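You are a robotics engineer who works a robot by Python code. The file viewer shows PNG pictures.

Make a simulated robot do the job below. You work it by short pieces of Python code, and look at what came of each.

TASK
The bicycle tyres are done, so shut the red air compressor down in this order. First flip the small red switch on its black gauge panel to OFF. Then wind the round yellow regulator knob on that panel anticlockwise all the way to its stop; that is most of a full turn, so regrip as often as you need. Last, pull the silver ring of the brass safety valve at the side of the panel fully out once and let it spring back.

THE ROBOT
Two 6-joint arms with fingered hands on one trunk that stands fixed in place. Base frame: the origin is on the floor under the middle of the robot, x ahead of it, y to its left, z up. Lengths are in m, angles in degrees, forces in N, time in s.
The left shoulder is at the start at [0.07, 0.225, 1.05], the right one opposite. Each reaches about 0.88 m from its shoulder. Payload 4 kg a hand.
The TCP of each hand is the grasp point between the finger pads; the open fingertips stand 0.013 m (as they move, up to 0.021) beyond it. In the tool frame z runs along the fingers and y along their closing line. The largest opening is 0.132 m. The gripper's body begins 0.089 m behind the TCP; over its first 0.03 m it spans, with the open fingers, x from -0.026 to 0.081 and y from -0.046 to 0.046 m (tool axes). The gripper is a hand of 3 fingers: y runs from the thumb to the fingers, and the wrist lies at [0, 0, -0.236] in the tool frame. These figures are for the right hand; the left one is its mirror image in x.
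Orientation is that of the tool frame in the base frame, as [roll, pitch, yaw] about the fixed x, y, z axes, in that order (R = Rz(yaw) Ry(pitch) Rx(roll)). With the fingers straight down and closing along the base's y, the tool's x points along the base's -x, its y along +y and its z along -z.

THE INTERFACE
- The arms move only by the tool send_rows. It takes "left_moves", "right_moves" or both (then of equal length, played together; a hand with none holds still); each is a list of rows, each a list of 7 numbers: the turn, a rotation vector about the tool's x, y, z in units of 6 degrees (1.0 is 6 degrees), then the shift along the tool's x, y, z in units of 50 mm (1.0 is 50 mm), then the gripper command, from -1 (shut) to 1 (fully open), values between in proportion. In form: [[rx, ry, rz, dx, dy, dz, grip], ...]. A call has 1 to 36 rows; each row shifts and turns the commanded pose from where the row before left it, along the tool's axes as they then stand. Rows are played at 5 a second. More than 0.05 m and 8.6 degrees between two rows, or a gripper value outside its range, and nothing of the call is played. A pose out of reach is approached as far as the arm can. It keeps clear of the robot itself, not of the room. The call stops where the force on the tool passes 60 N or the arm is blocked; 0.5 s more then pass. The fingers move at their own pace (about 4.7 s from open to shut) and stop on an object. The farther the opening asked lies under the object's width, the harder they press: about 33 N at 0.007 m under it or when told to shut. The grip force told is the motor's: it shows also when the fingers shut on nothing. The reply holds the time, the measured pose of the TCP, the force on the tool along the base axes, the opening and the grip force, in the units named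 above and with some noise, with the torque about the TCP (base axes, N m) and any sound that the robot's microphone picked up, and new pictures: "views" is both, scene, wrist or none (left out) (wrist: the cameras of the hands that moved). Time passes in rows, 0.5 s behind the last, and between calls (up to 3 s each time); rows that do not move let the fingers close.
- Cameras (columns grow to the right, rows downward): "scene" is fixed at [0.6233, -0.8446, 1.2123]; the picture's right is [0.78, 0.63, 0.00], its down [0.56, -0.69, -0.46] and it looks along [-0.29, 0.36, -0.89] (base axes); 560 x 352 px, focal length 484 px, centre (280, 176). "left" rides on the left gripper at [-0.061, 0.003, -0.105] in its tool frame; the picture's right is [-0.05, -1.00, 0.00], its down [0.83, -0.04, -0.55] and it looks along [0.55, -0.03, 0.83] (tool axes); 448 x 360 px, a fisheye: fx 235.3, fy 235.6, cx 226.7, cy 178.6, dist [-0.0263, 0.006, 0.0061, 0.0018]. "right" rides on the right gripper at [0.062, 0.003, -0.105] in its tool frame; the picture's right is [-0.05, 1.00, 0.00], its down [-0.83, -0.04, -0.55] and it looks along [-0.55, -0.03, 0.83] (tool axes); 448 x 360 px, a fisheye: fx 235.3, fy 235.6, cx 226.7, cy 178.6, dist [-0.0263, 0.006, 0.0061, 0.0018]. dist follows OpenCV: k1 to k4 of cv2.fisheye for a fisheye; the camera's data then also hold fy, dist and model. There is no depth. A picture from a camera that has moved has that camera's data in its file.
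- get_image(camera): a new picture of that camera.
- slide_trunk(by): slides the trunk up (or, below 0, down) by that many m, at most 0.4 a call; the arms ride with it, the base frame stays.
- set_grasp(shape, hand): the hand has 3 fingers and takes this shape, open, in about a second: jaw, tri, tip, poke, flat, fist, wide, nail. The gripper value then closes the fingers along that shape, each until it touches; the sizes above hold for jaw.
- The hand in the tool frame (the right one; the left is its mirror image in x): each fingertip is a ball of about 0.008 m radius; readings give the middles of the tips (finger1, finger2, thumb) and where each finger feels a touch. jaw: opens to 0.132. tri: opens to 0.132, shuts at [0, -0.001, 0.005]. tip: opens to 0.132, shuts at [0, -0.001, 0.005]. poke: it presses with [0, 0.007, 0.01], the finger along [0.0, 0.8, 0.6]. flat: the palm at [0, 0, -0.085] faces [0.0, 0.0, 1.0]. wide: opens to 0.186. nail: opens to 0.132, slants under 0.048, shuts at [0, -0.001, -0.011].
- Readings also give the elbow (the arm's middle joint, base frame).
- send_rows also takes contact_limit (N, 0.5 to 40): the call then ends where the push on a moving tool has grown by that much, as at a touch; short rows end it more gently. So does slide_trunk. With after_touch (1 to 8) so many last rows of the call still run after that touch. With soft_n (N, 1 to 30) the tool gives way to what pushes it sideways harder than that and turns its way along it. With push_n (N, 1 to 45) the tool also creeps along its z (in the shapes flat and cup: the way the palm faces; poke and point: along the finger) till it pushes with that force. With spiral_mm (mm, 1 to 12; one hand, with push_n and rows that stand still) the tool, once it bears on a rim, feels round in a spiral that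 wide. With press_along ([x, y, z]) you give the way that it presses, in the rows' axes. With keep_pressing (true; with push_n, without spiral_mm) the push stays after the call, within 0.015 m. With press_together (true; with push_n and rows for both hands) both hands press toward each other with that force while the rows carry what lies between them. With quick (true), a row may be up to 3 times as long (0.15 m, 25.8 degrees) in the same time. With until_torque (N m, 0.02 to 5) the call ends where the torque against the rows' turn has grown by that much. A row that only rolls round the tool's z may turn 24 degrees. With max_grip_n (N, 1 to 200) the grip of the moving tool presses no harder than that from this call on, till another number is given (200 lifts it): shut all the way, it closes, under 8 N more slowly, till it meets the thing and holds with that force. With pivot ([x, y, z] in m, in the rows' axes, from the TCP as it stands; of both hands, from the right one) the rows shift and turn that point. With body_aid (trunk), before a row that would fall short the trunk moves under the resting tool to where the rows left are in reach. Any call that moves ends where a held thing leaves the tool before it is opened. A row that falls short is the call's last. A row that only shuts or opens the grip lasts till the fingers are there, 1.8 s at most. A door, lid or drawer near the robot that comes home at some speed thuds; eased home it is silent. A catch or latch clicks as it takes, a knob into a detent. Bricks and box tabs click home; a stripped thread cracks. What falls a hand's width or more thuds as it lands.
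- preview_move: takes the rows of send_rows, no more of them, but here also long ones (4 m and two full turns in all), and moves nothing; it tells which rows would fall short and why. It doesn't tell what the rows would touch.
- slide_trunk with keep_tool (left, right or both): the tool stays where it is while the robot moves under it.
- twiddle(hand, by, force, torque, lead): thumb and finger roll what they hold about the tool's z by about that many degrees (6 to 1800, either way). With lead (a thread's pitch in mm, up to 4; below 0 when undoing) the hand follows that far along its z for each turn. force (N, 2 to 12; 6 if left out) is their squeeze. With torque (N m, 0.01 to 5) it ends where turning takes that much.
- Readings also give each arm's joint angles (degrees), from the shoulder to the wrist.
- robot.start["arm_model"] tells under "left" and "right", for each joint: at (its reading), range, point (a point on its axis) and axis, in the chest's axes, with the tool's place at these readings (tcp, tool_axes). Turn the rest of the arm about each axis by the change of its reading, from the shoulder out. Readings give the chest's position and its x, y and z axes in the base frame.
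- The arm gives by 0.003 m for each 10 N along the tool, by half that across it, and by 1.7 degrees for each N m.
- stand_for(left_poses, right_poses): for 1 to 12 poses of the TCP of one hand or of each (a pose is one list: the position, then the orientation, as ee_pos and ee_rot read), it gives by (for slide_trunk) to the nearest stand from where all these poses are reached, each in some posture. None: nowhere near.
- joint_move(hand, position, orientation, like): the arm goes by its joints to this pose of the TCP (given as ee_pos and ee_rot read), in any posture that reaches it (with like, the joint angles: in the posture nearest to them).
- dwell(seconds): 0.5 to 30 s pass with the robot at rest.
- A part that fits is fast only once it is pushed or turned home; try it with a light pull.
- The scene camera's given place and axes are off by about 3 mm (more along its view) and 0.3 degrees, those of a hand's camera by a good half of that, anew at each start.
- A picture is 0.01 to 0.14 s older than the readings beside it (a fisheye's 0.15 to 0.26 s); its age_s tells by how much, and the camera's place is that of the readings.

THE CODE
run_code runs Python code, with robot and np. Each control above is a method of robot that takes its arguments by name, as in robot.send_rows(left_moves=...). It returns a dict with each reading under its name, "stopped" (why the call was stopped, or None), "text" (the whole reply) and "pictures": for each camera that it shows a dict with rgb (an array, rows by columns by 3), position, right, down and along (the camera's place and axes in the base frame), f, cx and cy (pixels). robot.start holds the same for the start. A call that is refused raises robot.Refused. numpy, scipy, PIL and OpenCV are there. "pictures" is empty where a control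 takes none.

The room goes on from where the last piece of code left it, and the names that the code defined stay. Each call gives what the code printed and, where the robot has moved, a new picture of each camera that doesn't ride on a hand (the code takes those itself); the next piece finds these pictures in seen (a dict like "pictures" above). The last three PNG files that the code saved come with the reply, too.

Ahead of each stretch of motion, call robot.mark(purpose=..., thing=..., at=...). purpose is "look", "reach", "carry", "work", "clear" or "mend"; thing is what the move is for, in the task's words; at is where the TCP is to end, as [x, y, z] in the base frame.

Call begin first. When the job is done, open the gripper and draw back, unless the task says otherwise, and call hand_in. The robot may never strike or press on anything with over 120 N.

Request:
begin()

```text
The code runs in /workdir/runs/start0.
time_s: 0.0
left_ee_pos: [0.6281, -0.0097, 0.6357]
left_ee_rot: [179.5, -0.1, -179.4]
left_wrist_force: [-0.1, -0.3, 0.0]
left_moment: [-0.02, 0.01, 0.01]
left_grip_width: 0.1319
left_grasp_force: 0.1
left_shape: jaw
left_fingertips: [[-0.0116, 0.0738, 0.0047], [0.0123, 0.074, 0.0055], [-0.0003, -0.0752, 0.0045]]
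left_joint angles: [97.1, -24.6, 0.0, 44.7, 2.6, -51.1, 113.3]
left_elbow: [0.3649, 0.0906, 1.0535]
right_ee_pos: [0.4079, -0.4398, 0.6308]
right_ee_rot: [-179.9, 0.8, -179.7]
right_wrist_force: [0.4, 0.5, -0.1]
right_moment: [-0.04, -0.01, 0.0]
right_grip_width: 0.1321
right_grasp_force: 0.0
right_shape: jaw
right_fingertips: [[0.0113, 0.0747, 0.0049], [-0.0124, 0.0734, 0.0053], [0.0007, -0.0753, 0.0038]]
right_joint angles: [130.6, 59.2, 0.0, 108.8, -84.6, -32.8, -59.2]
right_elbow: [0.2142, -0.4996, 1.1334]
trunk travel left (down, up): [-0.583, 0.257]
chest position: [0.0194, -0.0001, 1.0495]
chest axes: [[0.9998, 0.0001, -0.0192], [-0.0001, 1.0, 0.0], [0.0192, 0.0, 0.9998]]
at 0 s; pictures: scene
```

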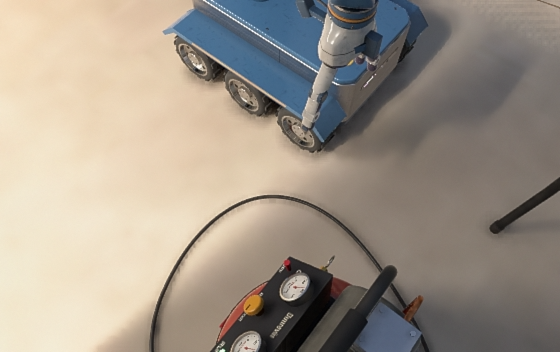

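```python
from PIL import Image
import cv2, json
print(robot.start.keys())
print(json.dumps(robot.start['arm_model'],default=str))
P={}
for c in ['scene','left','right']:
    r=robot.get_image(camera=c)
    p=r['pictures'][c]; P[c]=p
    print(c,{k:v for k,v in p.items() if k!='rgb'})
    im=Image.fromarray(p['rgb']); im=im.resize((im.width*2,im.height*2),Image.LANCZOS); im.save(f'{c}0.png')
```

```text
dict_keys(['stopped', 'text', 'time_s', 'left_ee_pos', 'left_ee_rot', 'left_wrist_force', 'left_moment', 'left_grip_width', 'left_grasp_force', 'left_shape', 'left_fingertips', 'left_joint angles', 'left_elbow', 'right_ee_pos', 'right_ee_rot', 'right_wrist_force', 'right_moment', 'right_grip_width', 'right_grasp_force', 'right_shape', 'right_fingertips', 'right_joint angles', 'right_elbow', 'trunk travel left (down, up)', 'chest position', 'chest axes', 'pictures', 'arm_model'])
{"left": {"at": [97.06, -24.57, 0.0, 44.65, 2.64, -51.06, 113.32], "range": [[-66.0, 170.0], [-23.0, 147.0], [0.0, 0.0], [2.0, 144.0], [-164.0, 164.0], [-115.0, 115.0], [-172.0, 172.0]], "point": [[0.0499, 0.155, 0.0014], [0.0499, 0.225, 0.0014], [0.137, 0.1848, 0.0139], [0.3445, 0.0909, 0.0133], [0.4356, 0.0521, -0.0242], [0.5954, -0.0117, -0.1545], [0.5975, -0.0113, -0.2095]], "axis": [[0.0, -1.0, 0.0], [-0.1419, 0.0, 0.9899], [0.0, 0.0, 0.0], [0.4115, 0.9095, 0.059], [-0.7402, 0.2958, 0.6039], [-0.3866, -0.922, -0.0223], [-0.0374, -0.0085, 0.9993]], "slides": [false, false, false, false, false, false, false], "tcp": [0.6043, -0.0097, -0.3907], "tool_axes": [[-0.9993, -0.0094, -0.0374], [-0.0097, 0.9999, 0.0082], [0.0374, 0.0085, -0.9993]]}, "right": {"at": [130.64, 59.21, 0.0, 108.79, -84.63, -32.78, -59.22], "range": [[-66.0, 170.0], [-23.0, 147.0], [0.0, 0.0], [2.0, 144.0], [-164.0, 164.0],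 [-115.0, 115.0], [-172.0, 172.0]], "point": [[0.0499, -0.155, 0.0014], [0.0499, -0.225, 0.0014], [0.0868, -0.3081, 0.0344], [0.193, -0.5021, 0.0889], [0.2619, -0.4984, 0.0085], [0.3714, -0.4387, -0.1677], [0.3742, -0.4388, -0.2226]], "axis": [[0.0, -1.0, 0.0], [0.6658, 0.0, -0.7462], [0.0, 0.0, 0.0], [0.641, 0.512, 0.5719], [0.5073, 0.2766, -0.8162], [0.5135, -0.8576, 0.0285], [0.0519, -0.0022, -0.9987]], "slides": [false, false, false, false, false, false, false], "tcp": [0.3836, -0.4392, -0.4037], "tool_axes": [[-0.9987, -0.003, -0.0519], [-0.0029, 1.0, -0.0023], [0.0519, -0.0022, -0.9987]]}}
scene {'position': array([ 0.6233, -0.8446,  1.2123]), 'right': array([0.7778, 0.6285, 0.    ]), 'down': array([ 0.5572, -0.6896, -0.4626]), 'along': array([-0.2907,  0.3598, -0.8866]), 'f': 483.6, 'cx': 280.0, 'cy': 176.0, 'age_s': 0.044}
left {'position': array([ 0.6881, -0.0062,  0.7397]), 'right': array([ 0.0603, -0.9982, -0.0082]), 'down': array([-0.8303, -0.0548,  0.5545]), 'along': array([-0.554 , -0.0267, -0.8321]), 'f': 235.3, 'cx': 226.7, 'cy': 178.6, 'fy': 235.6, 'dist': array([-0.0263,  0.006 ,  0.0061,  0.0018]), 'model': 'fisheye', 'age_s': 0.185}
right {'position': array([ 0.3447, -0.4357,  0.7341]), 'right': array([ 4.860e-02,  9.988e-01, -6.000e-04]), 'down': array([ 0.8232, -0.0397,  0.5664]), 'along': array([ 0.5656, -0.028 , -0.8242]), 'f': 235.3, 'cx': 226.7, 'cy': 178.6, 'fy': 235.6, 'dist': array([-0.0263,  0.006 ,  0.0061,  0.0018]), 'model': 'fisheye', 'age_s': 0.239}
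at 0 s; pictures: scene0.png, left0.png, right0.png
```

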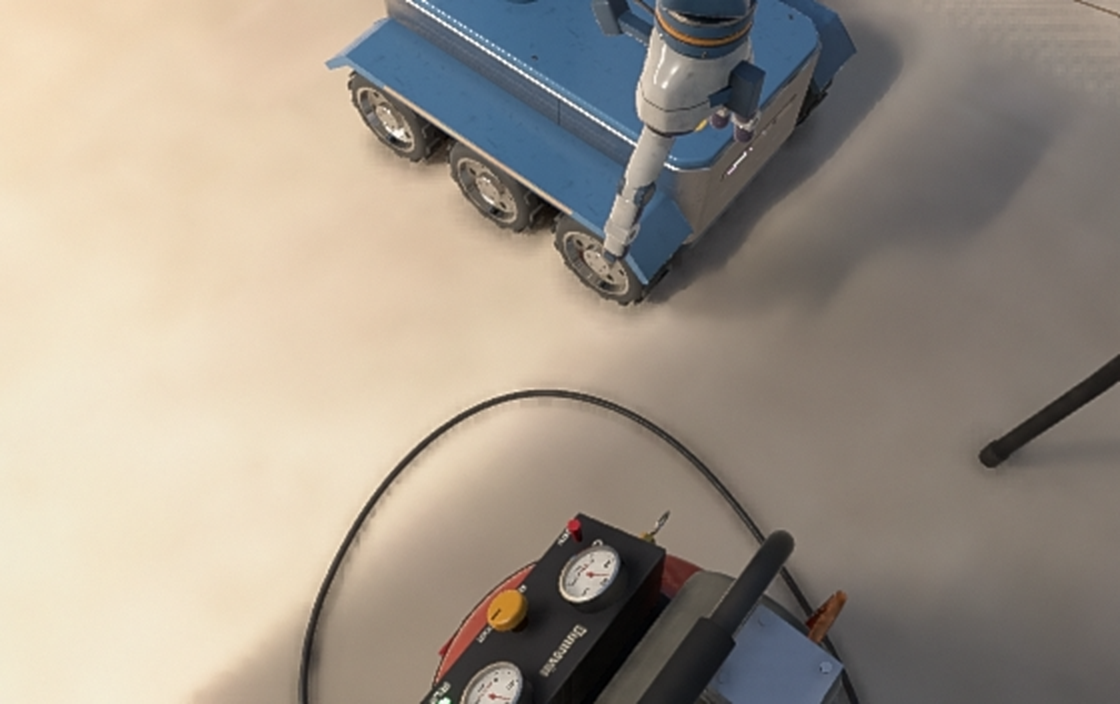

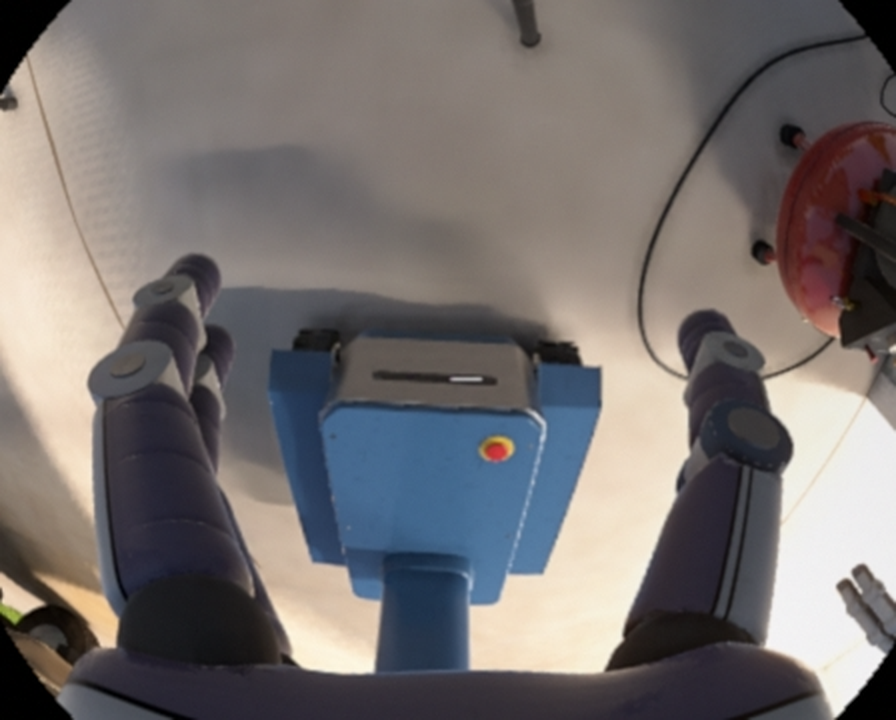

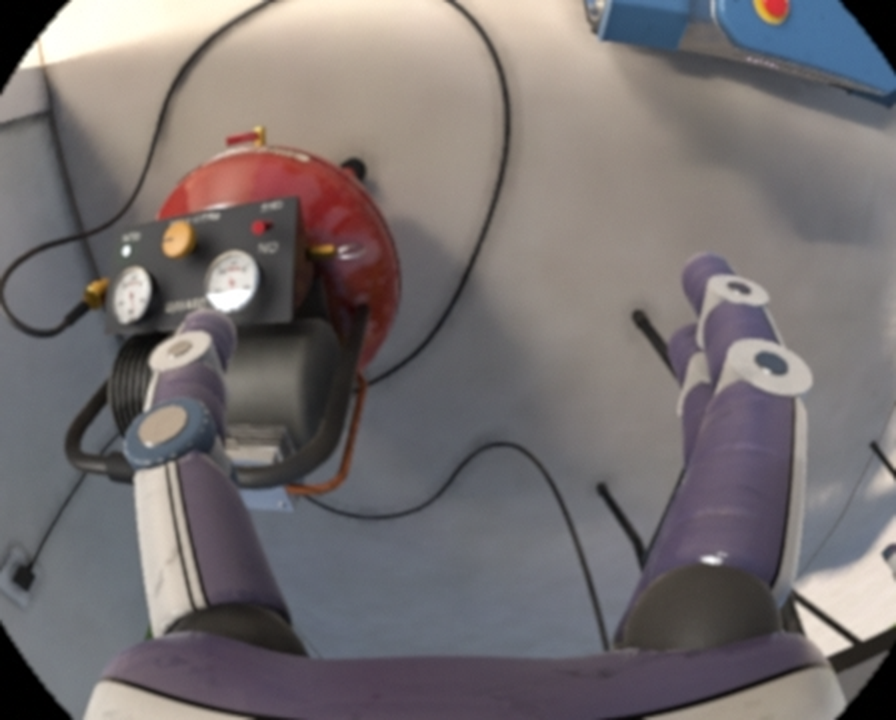

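```python
from scipy.spatial.transform import Rotation as Rot
from PIL import ImageDraw
def grab(c,n=4):
    ps=[robot.get_image(camera=c)['pictures'][c] for i in range(n)]
    p=dict(ps[-1]); p['rgb']=np.mean([q['rgb'].astype(float) for q in ps],0).round().astype(np.uint8)
    for k in ['position','right','down','along']: p[k]=np.mean([q[k] for q in ps],0)
    return p
def ray(p,uv):
    u,v=uv
    if p.get('model')=='fisheye':
        K=np.array([[p['f'],0,p['cx']],[0,p['fy'],p['cy']],[0,0,1]])
        a=(u-p['cx'])/p['f']; b=(v-p['cy'])/p['fy']; td=np.hypot(a,b); k=p['dist']; t=td
        for i in range(20):
            t=t-(t*(1+k[0]*t**2+k[1]*t**4+k[2]*t**6+k[3]*t**8)-td)/(1+3*k[0]*t**2+5*k[1]*t**4+7*k[2]*t**6+9*k[3]*t**8)
        d=np.array([np.sin(t)*a/td,np.sin(t)*b/td,np.cos(t)])
    else:
        d=np.array([(u-p['cx'])/p['f'],(v-p['cy'])/p['f'],1.])
    d=d[0]*p['right']+d[1]*p['down']+d[2]*p['along']
    return np.array(p['position']),d/np.linalg.norm(d)
def proj(p,X):
    d=np.array(X)-p['position']; x,y,z=d@p['right'],d@p['down'],d@p['along']
    if p.get('model')=='fisheye':
        r=np.hypot(x,y); t=np.arctan2(r,z); k=p['dist']; td=t*(1+k[0]*t**2+k[1]*t**4+k[2]*t**6+k[3]*t**8)
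        return np.array([p['cx']+p['f']*td*x/r,p['cy']+p['fy']*td*y/r])
    return np.array([p['cx']+p['f']*x/z,p['cy']+p['f']*y/z])
def tri(obs):
    A=np.zeros((3,3));b=np.zeros(3)
    for p,uv in obs:
        o,d=ray(p,uv); M=np.eye(3)-np.outer(d,d); A+=M; b+=M@o
    X=np.linalg.solve(A,b)
    return X,[np.round(proj(p,X)-uv,1) for p,uv in obs]
def crop(p,box,s,name,pts=None,grid=10,gam=1.0):
    x0,y0,x1,y1=box
    a=p['rgb']
    if gam!=1: a=(255*(a/255.)**gam).astype(np.uint8)
    im=Image.fromarray(a).crop(box).resize(((x1-x0)*s,(y1-y0)*s),Image.BICUBIC)
    d=ImageDraw.Draw(im)
    for x in range(-(-x0//grid)*grid,x1,grid):
        X=(x-x0+.5)*s; d.line([X,0,X,8],fill=(0,255,0)); d.text((X+2,8),str(x),fill=(0,255,0))
    for y in range(-(-y0//grid)*grid,y1,grid):
        Y=(y-y0+.5)*s; d.line([0,Y,8,Y],fill=(0,255,0)); d.text((10,Y-5),str(y),fill=(0,255,0))
    if pts is not None:
        for q in pts:
            uv=proj(p,q) if len(q)==3 else q
            X=(uv[0]-x0+.5)*s;Y=(uv[1]-y0+.5)*s
            d.ellipse([X-2,Y-2,X+2,Y+2],fill=(0,255,255))
    im.save(name)
S0=grab('scene',8);R0=grab('right',8);L0=grab('left',8)
crop(S0,(220,240,360,352),8,'a.png',gam=.7)
crop(R0,(40,60,200,180),7,'b.png',gam=.8)
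crop(L0,(368,110,448,200),10,'c.png',gam=.7)
```

```text
at 0 s; pictures: a.png, b.png, c.png
```

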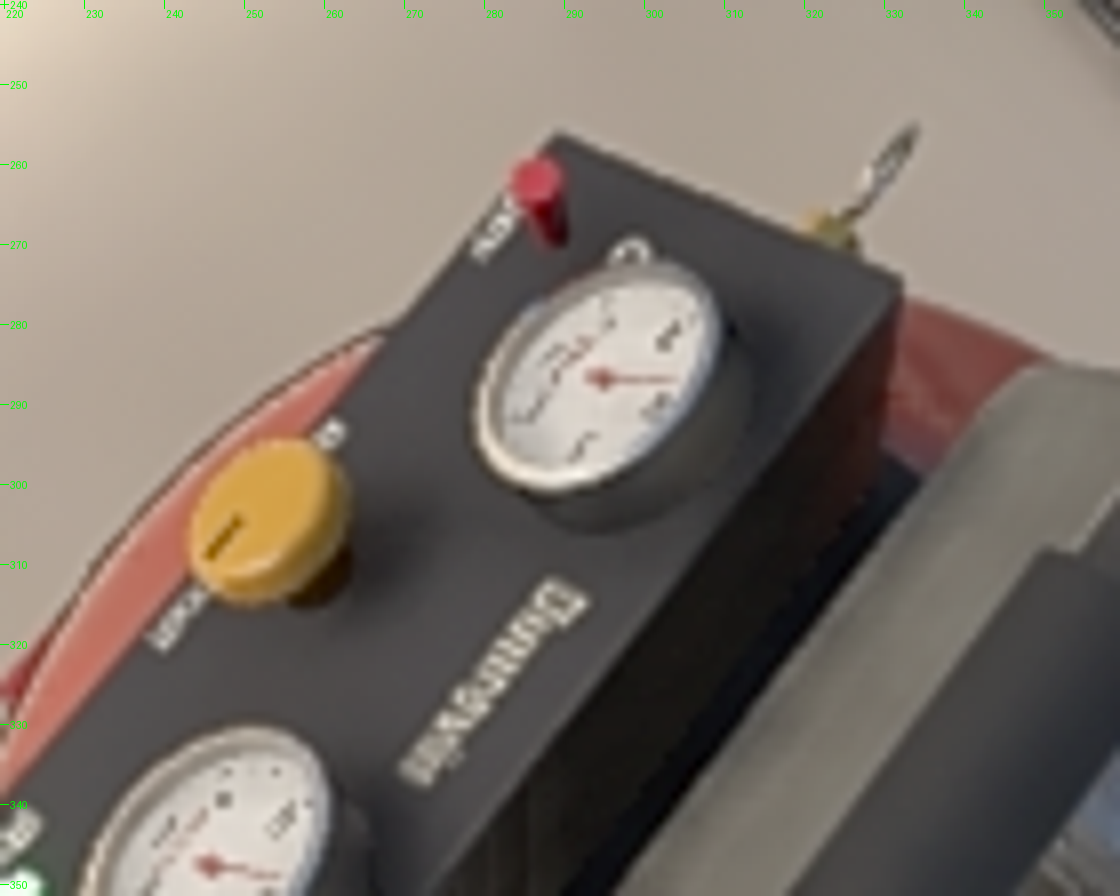

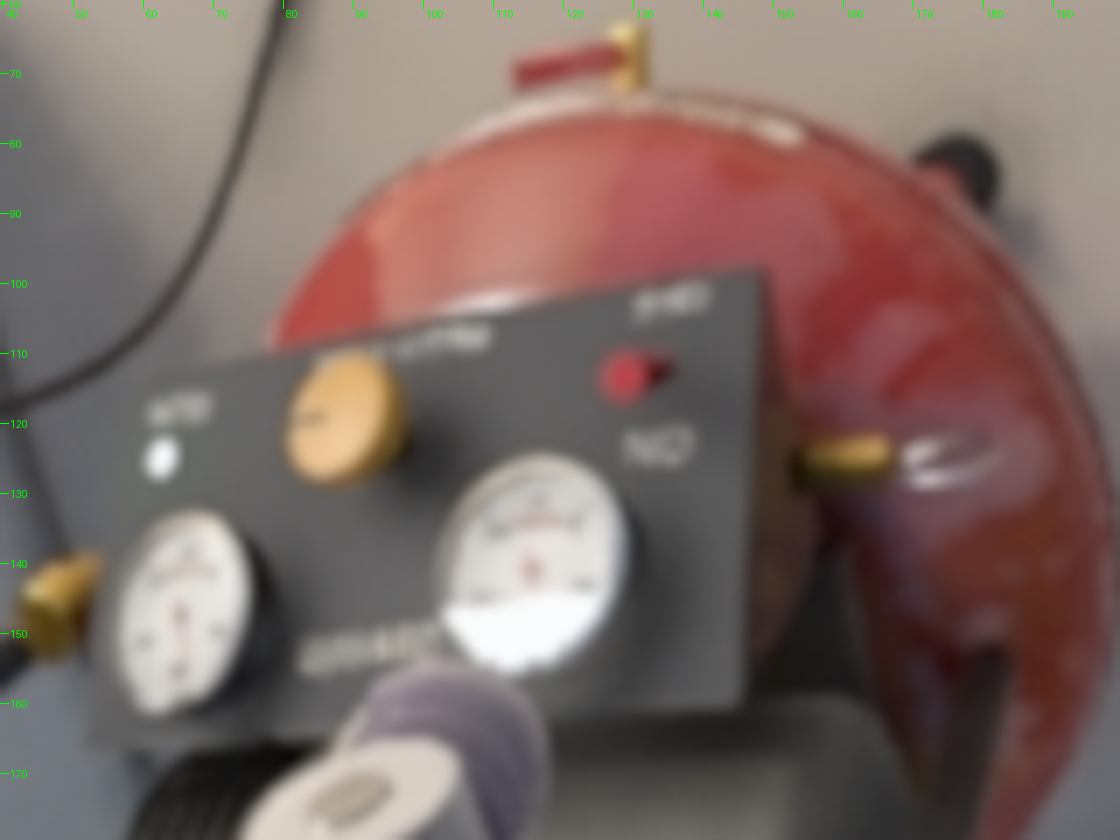

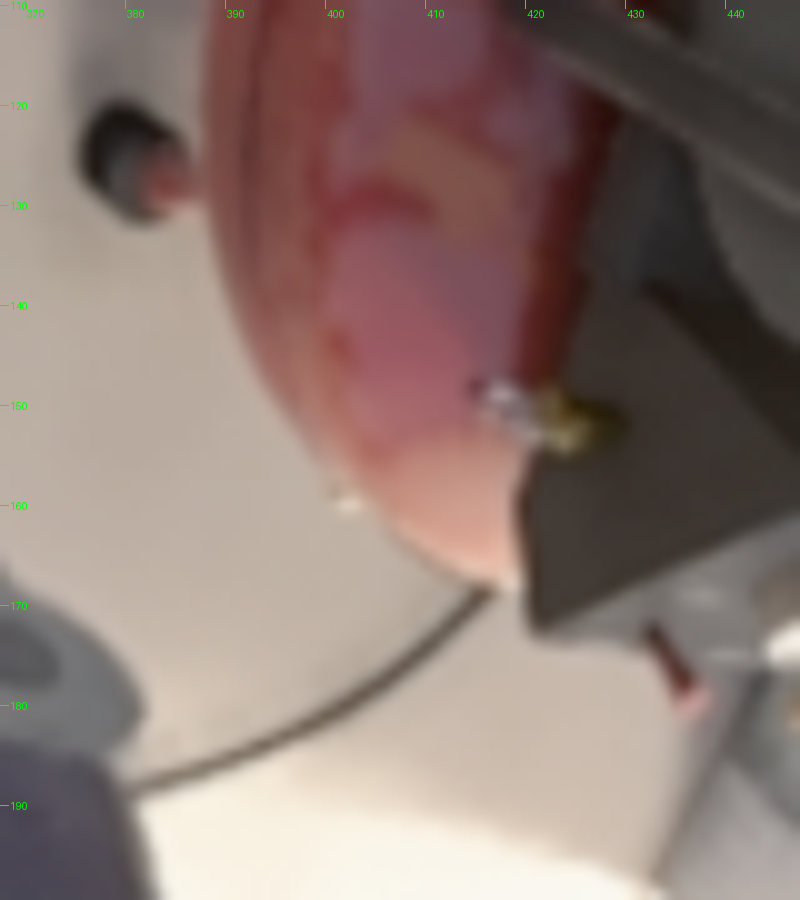

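```python
def A(x,y): return (S0,np.array([220+x/8-.5,240+y/8-.5]))
def B(x,y): return (R0,np.array([40+x/7-.5,60+y/7-.5]))
def C(x,y): return (L0,np.array([368+x/10-.5,110+y/10-.5]))
F={
'corner_lo':[A(556,130),B(765,267),C(535,636)],
'corner_hi':[A(903,280),B(745,700)],
'sw_tip':[A(535,180),B(622,378),C(690,702)],
'sw_base':[A(553,237),B(664,370),C(650,628)],
'knob_top':[A(262,514),B(335,420)],
'knob_mark':[A(224,538),B(311,418)],
'g1':[A(603,377),B(532,570)],
'g2':[A(210,865),B(181,615)],
'ring_end':[A(915,126),B(1000,462),C(475,387)],
'valve_end':[A(838,222),B(893,455),C(555,420)],
'led':[A(20,888),B(161,458)],
'logo_end':[A(415,778),B(303,658)],
'O':[A(630,252),B(677,445)],
}
X={}
for k,o in F.items():
    X[k],e=tri(o); print(k,X[k].round(4),e)
```

```text
corner_lo [ 0.4471 -0.597   0.2905] [array([ 0.4, -0.2]), array([-0.6, -0. ]), array([-0.2, -0.1])]
corner_hi [ 0.5441 -0.5969  0.3691] [array([ 0.5, -0. ]), array([-0.4, -0.4])]
sw_tip [ 0.4595 -0.6233  0.3404] [array([-0.1, -0.4]), array([ 0.1, -0.5]), array([ 0.3, -0.3])]
sw_base [ 0.467  -0.624   0.3126] [array([ 0.3, -0.3]), array([-0.4, -0.4]), array([ 0.1, -0.3])]
knob_top [ 0.46   -0.7218  0.337 ] [array([-0.,  0.]), array([ 0., -0.])]
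knob_mark [ 0.4575 -0.7308  0.3369] [array([0.4, 0.1]), array([-0.2, -0.3])]
g1 [ 0.5042 -0.6544  0.3608] [array([0.3, 0. ]), array([-0.2, -0.2])]
g2 [ 0.504  -0.7869  0.3598] [array([0.6, 0.1]), array([-0.3, -0.3])]
ring_end [ 0.5162 -0.5369  0.2793] [array([1. , 0.5]), array([-0.1, -0.9]), array([0.2, 0.3])]
valve_end [ 0.5132 -0.5702  0.2831] [array([-0.2, -0.4]), array([-0.6,  0.7]), array([-0.5, -0.1])]
led [ 0.4676 -0.8142  0.3145] [array([0.1, 0. ]), array([-0. , -0.1])]
logo_end [ 0.5254 -0.7463  0.3566] [array([0.2, 0. ]), array([-0.1, -0.1])]
O [ 0.486 -0.619  0.325] [array([0.4, 0. ]), array([-0.2, -0.3])]
at 0 s; pictures: none, as the robot has not moved
```

```python
from scipy.optimize import least_squares
AM=robot.start['arm_model']['right']
CH_p=np.array(robot.start['chest position']); CH_R=np.array(robot.start['chest axes']).T
def fk(q,chp=None,chR=None,full=False):
    chp=CH_p if chp is None else chp; chR=CH_R if chR is None else chR
    R=np.eye(3);t=np.zeros(3);pts=[]
    for i in range(7):
        a=np.array(AM['axis'][i]);p=np.array(AM['point'][i])
        pts.append(chp+chR@(R@p+t))
        if np.linalg.norm(a)<.5: continue
        Ri=Rot.from_rotvec(a/np.linalg.norm(a)*np.radians(q[i]-AM['at'][i])).as_matrix()
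        t=t+R@(p-Ri@p);R=R@Ri
    T=np.array(AM['tool_axes']).T
    out=(chp+chR@(R@np.array(AM['tcp'])+t),chR@R@T)
    return out+(pts,) if full else out
def RM(rpy): return Rot.from_euler('xyz',rpy,degrees=True).as_matrix()
def RPY(R): return Rot.from_matrix(R).as_euler('xyz',degrees=True)
q0=np.array(robot.start['right_joint angles'])
p,R=fk(q0);print(p,RPY(R))
p,R=fk(q0,chR=CH_R.T);print(p,RPY(R))
idx=[0,1,3,4,5,6]
def ik(p,R,qs,dz=0):
    def f(x):
        q=np.zeros(7);q[idx]=x
        pp,RR=fk(q,CH_p+[0,0,dz])
        return np.r_[(pp-p)*100,Rot.from_matrix(RR.T@R).as_rotvec()*20]
    s=least_squares(f,np.array(qs)[idx]); q=np.zeros(7);q[idx]=s.x
    return q,np.linalg.norm(s.fun)
th=np.radians(40)
U=np.array([np.cos(th),0,np.sin(th)]);N=np.array([-np.sin(th),0,np.cos(th)]);Y=np.array([0,1.,0])
Rp0=np.c_[-U,Y,-N]
def Rz(a): return Rot.from_euler('z',a,degrees=True).as_matrix()
for k in X: d=X[k]-X['corner_lo']; print(k,np.round([d@U,-d[1],d@N],4))
Rdown=RM([180,0,180])
for dz in [-.15,-.2,-.25,-.3,-.35,-.4]:
    print(dz)
    for nm,p,R in [('sw',X['sw_tip'],Rp0),('knob',X['knob_top']-.005*N,Rp0),('ring',np.array([.514,-.55,.283]),Rdown@Rz(-90))]:
        q,e=ik(p,R,q0,dz);print('  ',nm,q.round(0),round(e,3))
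print(robot.stand_for(right_poses=[list(X['knob_top'])+list(RPY(Rp0)),list(X['sw_tip'])+list(RPY(Rp0)),[.514,-.55,.283]+list(RPY(Rdown@Rz(-90)))])['text'])
o,d=ray(S0,(495,228));print(o-d*o[2]/d[2])
print(tri([(S0,np.array([495,228])),(R0,np.array([320,159])),(L0,np.array([265,19]))]))
```

```text
[ 0.39480158 -0.4391761   0.63830023] [-179.87520721    1.80396765 -179.85397747]
[ 0.41022441 -0.43925274  0.65301471] [-179.86980771    4.00428862 -179.86516415]
corner_lo [ 0. -0.  0.]
corner_hi [ 0.1248 -0.0002 -0.0021]
sw_tip [0.0416 0.0262 0.0302]
sw_base [0.0294 0.027  0.0041]
knob_top [0.0398 0.1248 0.0273]
knob_mark [0.0378 0.1338 0.0288]
g1 [0.0889 0.0573 0.0172]
g2 [0.0882 0.1899 0.0165]
ring_end [ 0.0457 -0.0601 -0.053 ]
valve_end [ 0.046  -0.0269 -0.0482]
led [0.0311 0.2172 0.0052]
logo_end [0.1025 0.1492 0.0003]
O [0.052  0.022  0.0014]
-0.15
   sw [ 176.  132.    0.   53.  -86.  -32. -147.] 0.0
   knob [ 40.  47.   0.  11. -79.  43. -15.] 2.376
   ring [  55.   29.    0.   11. -158.   46.  -39.] 1.936
-0.2
   sw [ 166.  123.    0.   66.  -87.  -30. -132.] 0.0
   knob [ 44.  50.   0.  11. -86.  50. -11.] 0.274
   ring [  62.   31.    0.   15.   18.  -52. -219.] 0.0
-0.25
   sw [ 156.  112.    0.   76.  -82.  -24. -123.] 0.0
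   knob [  75.   58.    0.   40. -102.   46.  -25.] 0.0
   ring [  83.   34.    0.   43.    6.  -42. -219.] 0.0
-0.3
   sw [ 136.   90.    0.   81.  -34.  -12. -146.] 0.888
   knob [ 175.  113.    0.   52.  -71.  -43. -146.] 0.0
   ring [  95.   38.    0.   54.   -5.  -40. -214.] 0.0
-0.35
   sw [ 146.   90.    0.   77.  -48.  -26. -134.] 3.646
   knob [ 159.  100.    0.   61.  -54.  -37. -144.] 0.0
   ring [ 106.   41.    0.   62.  -16.  -41. -208.] 0.0
-0.4
   sw [ 157.   90.    0.   74.  -59.  -41. -125.] 5.487
   knob [ 152.   90.    0.   59.  -37.  -39. -149.] 1.276
   ring [ 116.   43.    0.   67.  -25.  -45. -202.] 0.0
by: None
[ 0.77220579 -0.11299368  0.        ]
(array([ 0.77184905, -0.1087125 ,  0.00181561]), [array([ 0.9, -1.5]), array([-1.1, -0.6]), array([ 0. , -0.5])])
at 0 s; pictures: scene
```

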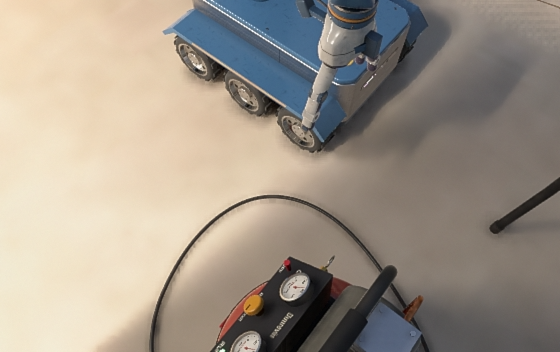

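```python
def sf(*ps):
    r=robot.stand_for(right_poses=[[float(v) for v in list(p)+list(RPY(R))] for p,R in ps]); return r['text']
print('now',sf((robot.start['right_ee_pos'],Rdown)))
for a in [-90,0,90,180]:
    print(a,'sw',sf((X['sw_tip'],Rp0@Rz(a))),'knob',sf((X['knob_top'],Rp0@Rz(a))),'ring',sf(([.514,-.55,.283],Rdown@Rz(a))))
rng=np.random.default_rng(0)
lo=np.array(AM['range'])[:,0];hi=np.array(AM['range'])[:,1]
def allik(p,R,dz):
    out=[]
    for i in range(25):
        q,e=ik(p,R,lo+(hi-lo)*rng.random(7),dz)
        q=(q+180)%360-180
        if e<.05 and (q>=lo-1)[:6].all() and (q<=hi+1)[:6].all() and not any(np.abs(q-o).max()<2 for o in out): out.append(q)
    return out
for dz in [-.25,-.3,-.35]:
    print(dz)
    for nm,p,R in [('sw',X['sw_tip'],Rp0),('knob',X['knob_top']-.005*N,Rp0),('ring',np.array([.514,-.55,.283]),Rdown@Rz(-90))]:
        for q in allik(p,R,dz): print('  ',nm,q.round(0),fk(q,CH_p+[0,0,dz],full=True)[2][3].round(2))
```

```text
now by: 0.0
-90 sw by: -0.2 knob by: -0.3 ring by: -0.5
0 sw by: -0.2 knob by: -0.3 ring by: -0.5
90 sw by: -0.2 knob by: -0.3 ring by: -0.5
180 sw by: -0.2 knob by: -0.3 ring by: -0.5
-0.25
   sw [ 105.   68.    0.   76. -100.   23.  -56.] [ 0.19 -0.52  0.8 ]
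   sw [ 156.  112.    0.   76.  -82.  -24. -123.] [ 0.05 -0.52  0.68]
   sw [156. 112.   0.  76.  98.  24.  57.] [ 0.05 -0.52  0.68]
   sw [105.  68.   0.  76.  80. -23. 124.] [ 0.19 -0.52  0.8 ]
   knob [  75.   58.    0.   40. -102.   46.  -25.] [ 0.23 -0.5   0.73]
   knob [ 74.  58.   0.  40.  78. -46. 155.] [ 0.23 -0.5   0.73]
   ring [ 83.  34.   0.  43.   6. -42. 141.] [ 0.33 -0.41  0.74]
-0.3
   knob [ 97.  67.   0.  52.  56. -37. 158.] [ 0.2  -0.52  0.74]
   knob [  97.   67.    0.   52. -124.   37.  -22.] [ 0.2  -0.52  0.74]
   ring [ 95.  38.   0.  54.  -5. -40. 146.] [ 0.33 -0.42  0.74]
-0.35
   knob [ 126.   80.    0.   61.    9.  -29. -178.] [ 0.13 -0.54  0.71]
   knob [159. 100.   0.  61. 126.  37.  36.] [ 0.08 -0.54  0.64]
   knob [ 159.  100.    0.   61.  -54.  -37. -144.] [ 0.08 -0.54  0.64]
   ring [106.  41.   0.  62. 164.  41. -28.] [ 0.31 -0.44  0.74]
   ring [106.  41.   0.  62. -16. -41. 152.] [ 0.31 -0.44  0.74]
at 0 s; pictures: scene
```

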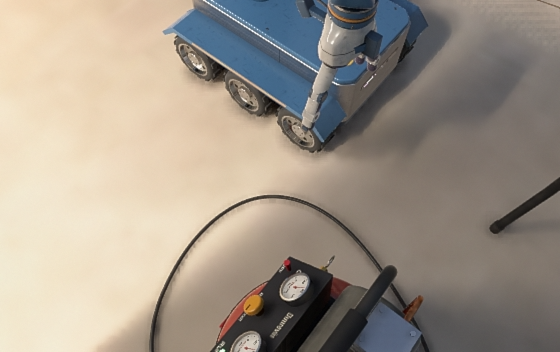

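```python
def Rtilt(t,a,s=0):  # fingers lean toward +x by t, toward -y by s; a = roll about tool z
    return Rot.from_euler('x',-s,degrees=True).as_matrix()@Rot.from_euler('y',-t,degrees=True).as_matrix()@Rdown@Rz(a)
print(Rtilt(40,0).round(2),Rtilt(0,0,30).round(2))
for dz in [-.23,-.25,-.27]:
    print(dz)
    qs=np.array([100,60,0,70,-100,20,0.])
    for nm,p,R in [('presw40',X['sw_tip']+.05*N-.01*U,Rtilt(40,90)),('sw40',X['sw_tip']+.01*N-.04*U,Rtilt(40,90)),('presw30',X['sw_tip']+.05*N-.01*U,Rtilt(30,90)),('sw30',X['sw_tip']+.01*N-.01*U,Rtilt(30,90)),('sw30e',X['sw_tip']+.01*N-.04*U,Rtilt(30,90)),
       ('preknob',X['knob_top']+.05*N,Rtilt(40,180)),('knob',X['knob_top']+.005*N,Rtilt(40,180))]:
        q,e=ik(p,R,qs,dz);print('  ',nm,q.round(0),round(e,2))
    for t,s in [(0,20),(0,35),(0,50),(0,70),(0,90),(15,20),(15,35),(15,50)]:
        q,e=ik(np.array([.514,-.55,.283]),Rtilt(t,-90,s),[90,40,0,50,-150,30,-50],dz);print('   ring',t,s,q.round(0),round(e,2))
crop(R0,(280,100,448,360),4,'a.png',grid=20)
```

```text
[[-0.77  0.    0.64]
 [ 0.    1.    0.  ]
 [-0.64  0.   -0.77]] [[-1.    0.    0.  ]
 [ 0.    0.87 -0.5 ]
 [-0.   -0.5  -0.87]]
-0.23
   presw40 [ 127.   90.    0.   81. -160.   10.   70.] 0.69
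   sw40 [ 93.  65.   0.  74. -88.  33.  27.] 0.0
   presw30 [ 134.   90.    0.   81. -238.   17.  147.] 0.33
   sw30 [ 104.   65.    0.   74. -121.   17.   58.] 0.0
   sw30e [  99.   65.    0.   74. -110.   20.   47.] 0.0
   preknob [  91.   68.    0.   53. -115.   40.  149.] 0.0
   knob [ 70.  57.   0.  37. -99.  47. 155.] 0.0
   ring 0 20 [  84.   27.    0.   54. -217.   26.    5.] 0.0
   ring 0 35 [  82.   21.    0.   56. -249.   32.   41.] 0.0
   ring 0 50 [  75.   15.    0.   50.  -80.  -45. -124.] 0.0
   ring 0 70 [  50.    9.    0.   11.  -78.  -65. -133.] 0.17
   ring 0 90 [  45.    8.    0.   11.  -92.  -74. -124.] 3.93
   ring 15 20 [  89.   33.    0.   70. -118.   -9.  -98.] 0.0
   ring 15 35 [  86.   25.    0.   72. -125.  -26.  -88.] 0.0
   ring 15 50 [  79.   18.    0.   67. -119.  -42.  -90.] 0.0
-0.25
   presw40 [ 129.   90.    0.   79. -174.   13.   84.] 2.13
   sw40 [103.  72.   0.  78. -97.  26.  27.] 0.0
   presw30 [ 137.   90.    0.   80. -239.   22.  148.] 1.57
   sw30 [ 112.   70.    0.   77. -145.   13.   75.] 0.0
   sw30e [ 108.   71.    0.   77. -128.   14.   59.] 0.0
   preknob [ 102.   73.    0.   57. -129.   35.  154.] 0.0
   knob [  79.   60.    0.   44. -106.   44.  153.] 0.0
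   ring 0 20 [  89.   28.    0.   59. -221.   26.    8.] 0.0
   ring 0 35 [  86.   22.    0.   61. -253.   32.   44.] 0.0
   ring 0 50 [  79.   16.    0.   56.  -83.  -45. -122.] 0.0
   ring 0 70 [  62.   10.    0.   32.  -85.  -65. -122.] 0.0
   ring 0 90 [  46.    8.    0.   11.  -92.  -76. -125.] 2.93
   ring 15 20 [  94.   34.    0.   74. -117.  -10. -102.] 0.0
   ring 15 35 [  90.   27.    0.   76. -126.  -28.  -89.] 0.0
   ring 15 50 [  83.   19.    0.   72. -121.  -43.  -89.] 0.0
-0.27
   presw40 [ 131.   90.    0.   77. -186.   18.   96.] 3.48
   sw40 [ 119.   84.    0.   81. -123.   14.   40.] 0.0
   presw30 [141.  90.   0.  78. -61. -28. -31.] 2.67
   sw30 [ 124.   78.    0.   80. -199.   11.  120.] 0.0
   sw30e [ 121.   80.    0.   81. -188.   10.  108.] 0.0
   preknob [ 116.   80.    0.   61. -152.   30.  166.] 0.0
   knob [  88.   64.    0.   49. -114.   41.  154.] 0.0
   ring 0 20 [  93.   30.    0.   63. -226.   27.   11.] 0.0
   ring 0 35 [  90.   23.    0.   66. -255.   33.   45.] 0.0
   ring 0 50 [  84.   17.    0.   61.  -86.  -46. -120.] 0.0
   ring 0 70 [  68.   10.    0.   43.  -88.  -65. -118.] 0.0
   ring 0 90 [  47.    8.    0.   11.  -92.  -78. -126.] 1.95
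   ring 15 20 [  98.   36.    0.   78. -115.  -12. -106.] 0.0
   ring 15 35 [  94.   28.    0.   80. -126.  -29.  -90.] 0.0
   ring 15 50 [  87.   21.    0.   76. -122.  -44.  -89.] 0.0
at 0 s; pictures: a.png
```

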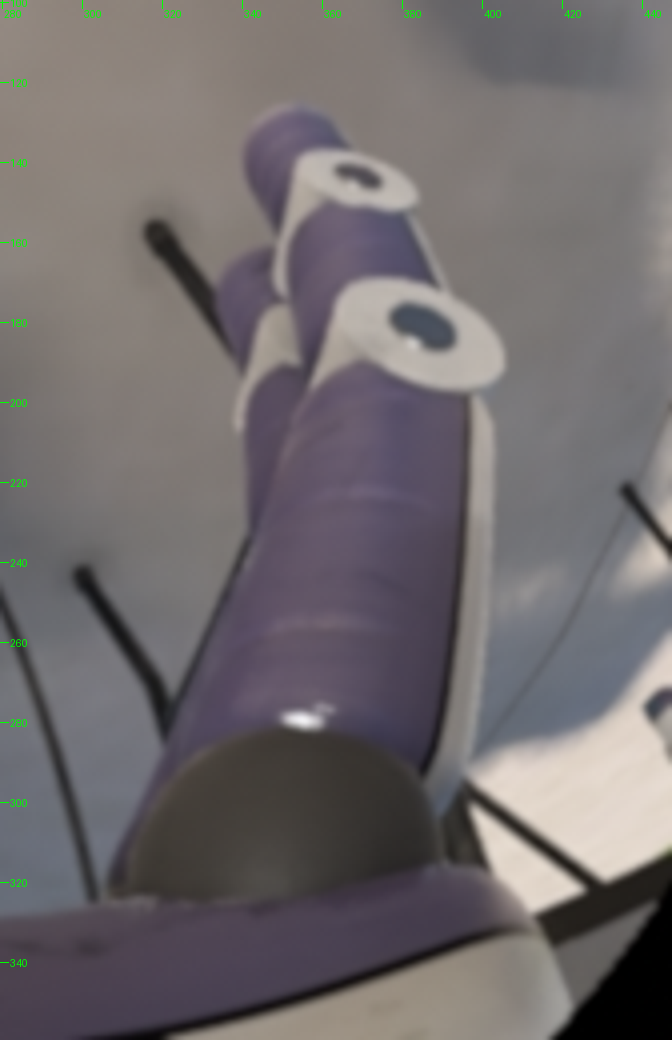

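```python
def onz(p,uv,z=0):
    o,d=ray(p,uv);return o+d*(z-o[2])/d[2]
for uv in [(319,158),(300,243),(437,222),(395,292)]: print(uv,onz(R0,uv).round(3))
print('L',onz(L0,(4,50)).round(3),[onz(L0,(u,0),.45).round(3) for u in (100,160,226,300,360)])
for uv in [(400,333),(446,314),(447,312),(75,318)]:
    o,d=ray(R0,uv);print(uv,d.round(3),[onz(R0,uv,z).round(2) for z in (.6,.5,.45,.4)])
print(proj(R0,[.628,-.085,.636]),proj(S0,[.628,-.085,.636]),proj(S0,[.628,-.085,.4]))
a=(255*(R0['rgb']/255.)**.7).astype(np.uint8);Image.fromarray(a).resize((1344,1080),Image.BICUBIC).save('a.png')
a=(255*(L0['rgb']/255.)**.7).astype(np.uint8);Image.fromarray(a).resize((1344,1080),Image.BICUBIC).save('b.png')
```

```text
(319, 158) [ 0.771 -0.108  0.   ]
(300, 243) [ 1.26 -0.11  0.  ]
(437, 222) [1.271 0.937 0.   ]
(395, 292) [2.253 1.1   0.   ]
L [0.776 0.933 0.   ] [array([0.754, 0.16 , 0.45 ]), array([0.742, 0.078, 0.45 ]), array([0.74, 0.  , 0.45]), array([ 0.753, -0.086,  0.45 ]), array([ 0.776, -0.167,  0.45 ])]
(400, 333) [ 0.797  0.59  -0.13 ] [array([1.16, 0.17, 0.6 ]), array([1.78, 0.62, 0.5 ]), array([2.08, 0.85, 0.45]), array([2.39, 1.08, 0.4 ])]
(446, 314) [ 0.677  0.728 -0.106] [array([1.2 , 0.49, 0.6 ]), array([1.84, 1.17, 0.5 ]), array([2.16, 1.52, 0.45]), array([2.48, 1.86, 0.4 ])]
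(447, 312) [ 0.672  0.732 -0.11 ] [array([1.16, 0.45, 0.6 ]), array([1.77, 1.12, 0.5 ]), array([2.08, 1.45, 0.45]), array([2.38, 1.78, 0.4 ])]
(75, 318) [ 0.761 -0.609 -0.224] [array([ 0.8, -0.8,  0.6]), array([ 1.14, -1.07,  0.5 ]), array([ 1.31, -1.21,  0.45]), array([ 1.48, -1.35,  0.4 ])]
[448.64159783 278.52662525] [577.16058704  18.7267213 ] [514.489759   105.11100927]
at 0 s; pictures: a.png, b.png
```

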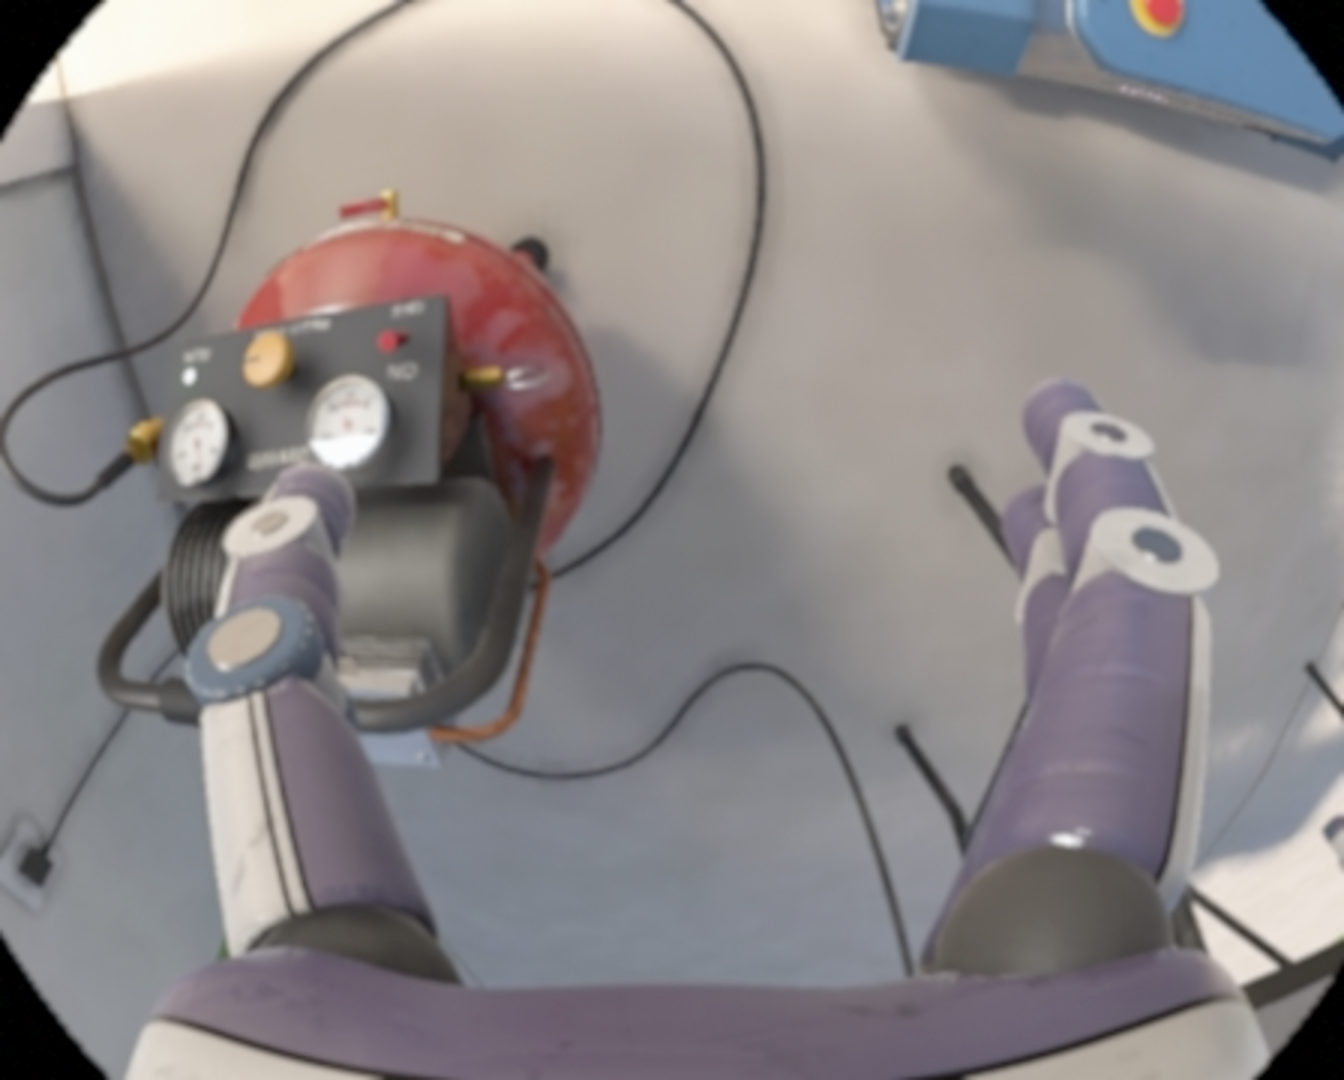

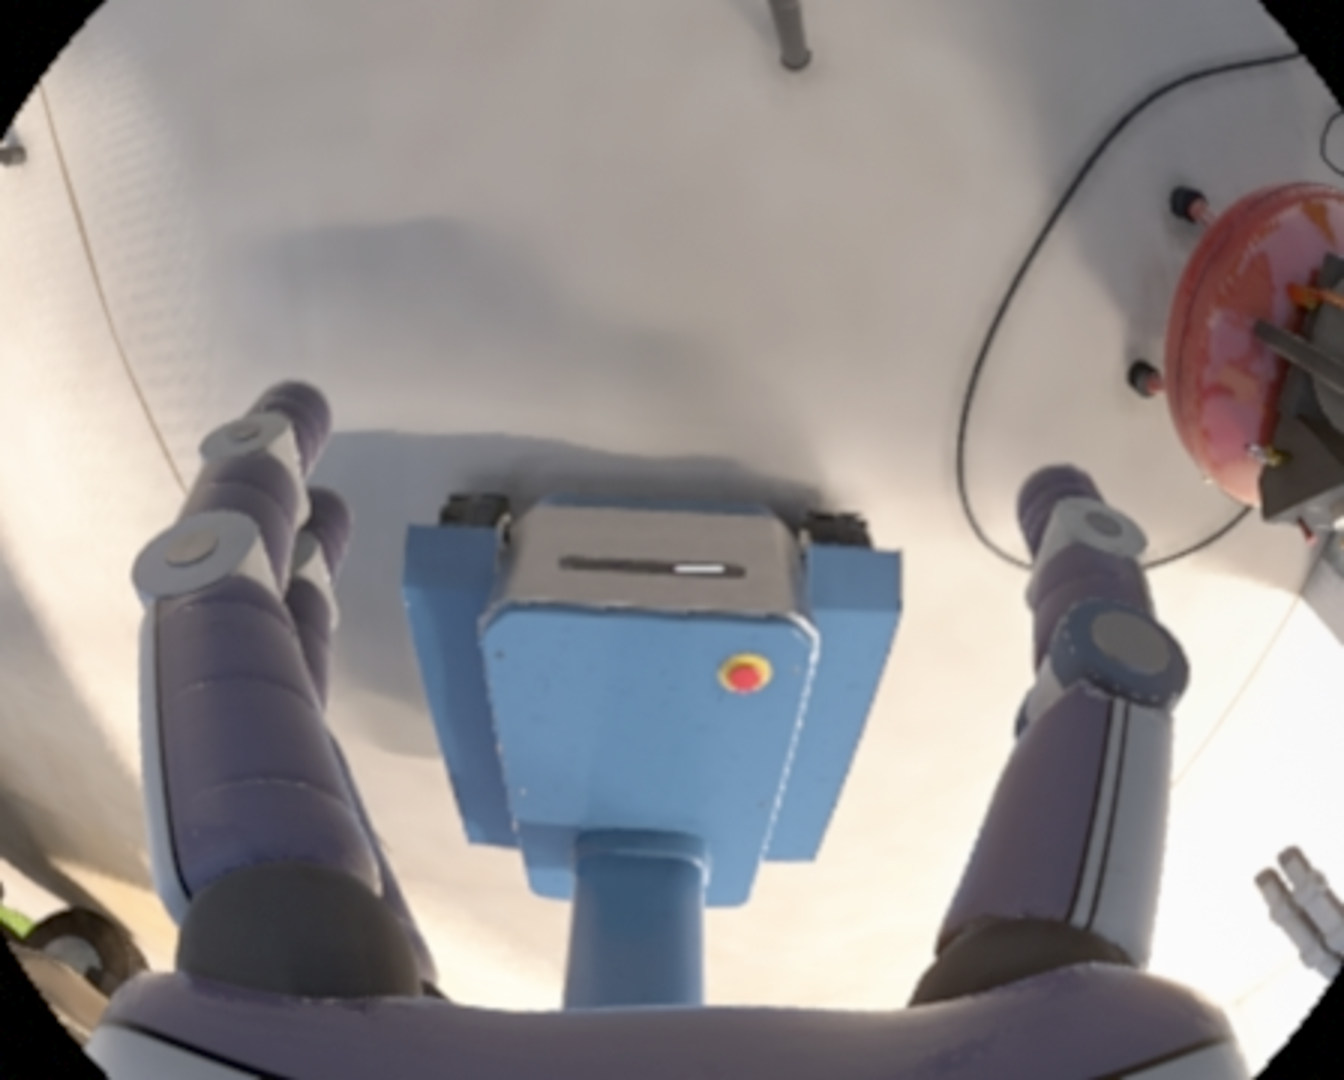

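```python
robot.mark(purpose='reach',thing='small red switch',at=[0.408,-0.44,0.405])
r=robot.slide_trunk(by=-0.225,keep_tool='left');print(r['text'])
R1=grab('right',6)
Image.fromarray(R1['rgb']).resize((1344,1080),Image.BICUBIC).save('a.png')
```

```text
time_s: 1.1
left_ee_pos: [0.6282, -0.0093, 0.6358]
left_ee_rot: [179.6, -0.1, -179.4]
left_wrist_force: [-0.7, 0.0, 0.7]
left_moment: [0.0, 0.02, 0.01]
left_grip_width: 0.1319
left_grasp_force: 0.1
left_shape: jaw
left_fingertips: [[-0.0116, 0.0738, 0.0047], [0.0123, 0.074, 0.0055], [-0.0003, -0.0752, 0.0045]]
left_joint angles: [100.6, -25.0, 0.0, 47.7, 4.8, -51.2, 112.2]
left_elbow: [0.3663, 0.0908, 1.0567]
left hand out of reach, approached as far as the arm can: row 1
right_ee_pos: [0.4085, -0.4376, 0.6121]
right_ee_rot: [-179.9, 0.9, -179.7]
right_wrist_force: [0.2, 0.0, 0.2]
right_moment: [0.0, 0.0, 0.02]
right_grip_width: 0.1321
right_grasp_force: 0.0
right_shape: jaw
right_fingertips: [[0.0113, 0.0747, 0.0049], [-0.0124, 0.0734, 0.0053], [0.0007, -0.0753, 0.0038]]
right_joint angles: [130.6, 59.1, 0.0, 108.9, -84.9, -32.6, -58.9]
right_elbow: [0.2148, -0.5042, 1.1135]
trunk travel left (down, up): [-0.564, 0.276]
chest position: [0.0192, 0.0004, 1.0299]
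chest axes: [[0.9998, 0.0, -0.0191], [0.0, 1.0, -0.0001], [0.0191, 0.0001, 0.9998]]
at 1 s; pictures: scene, a.png
```

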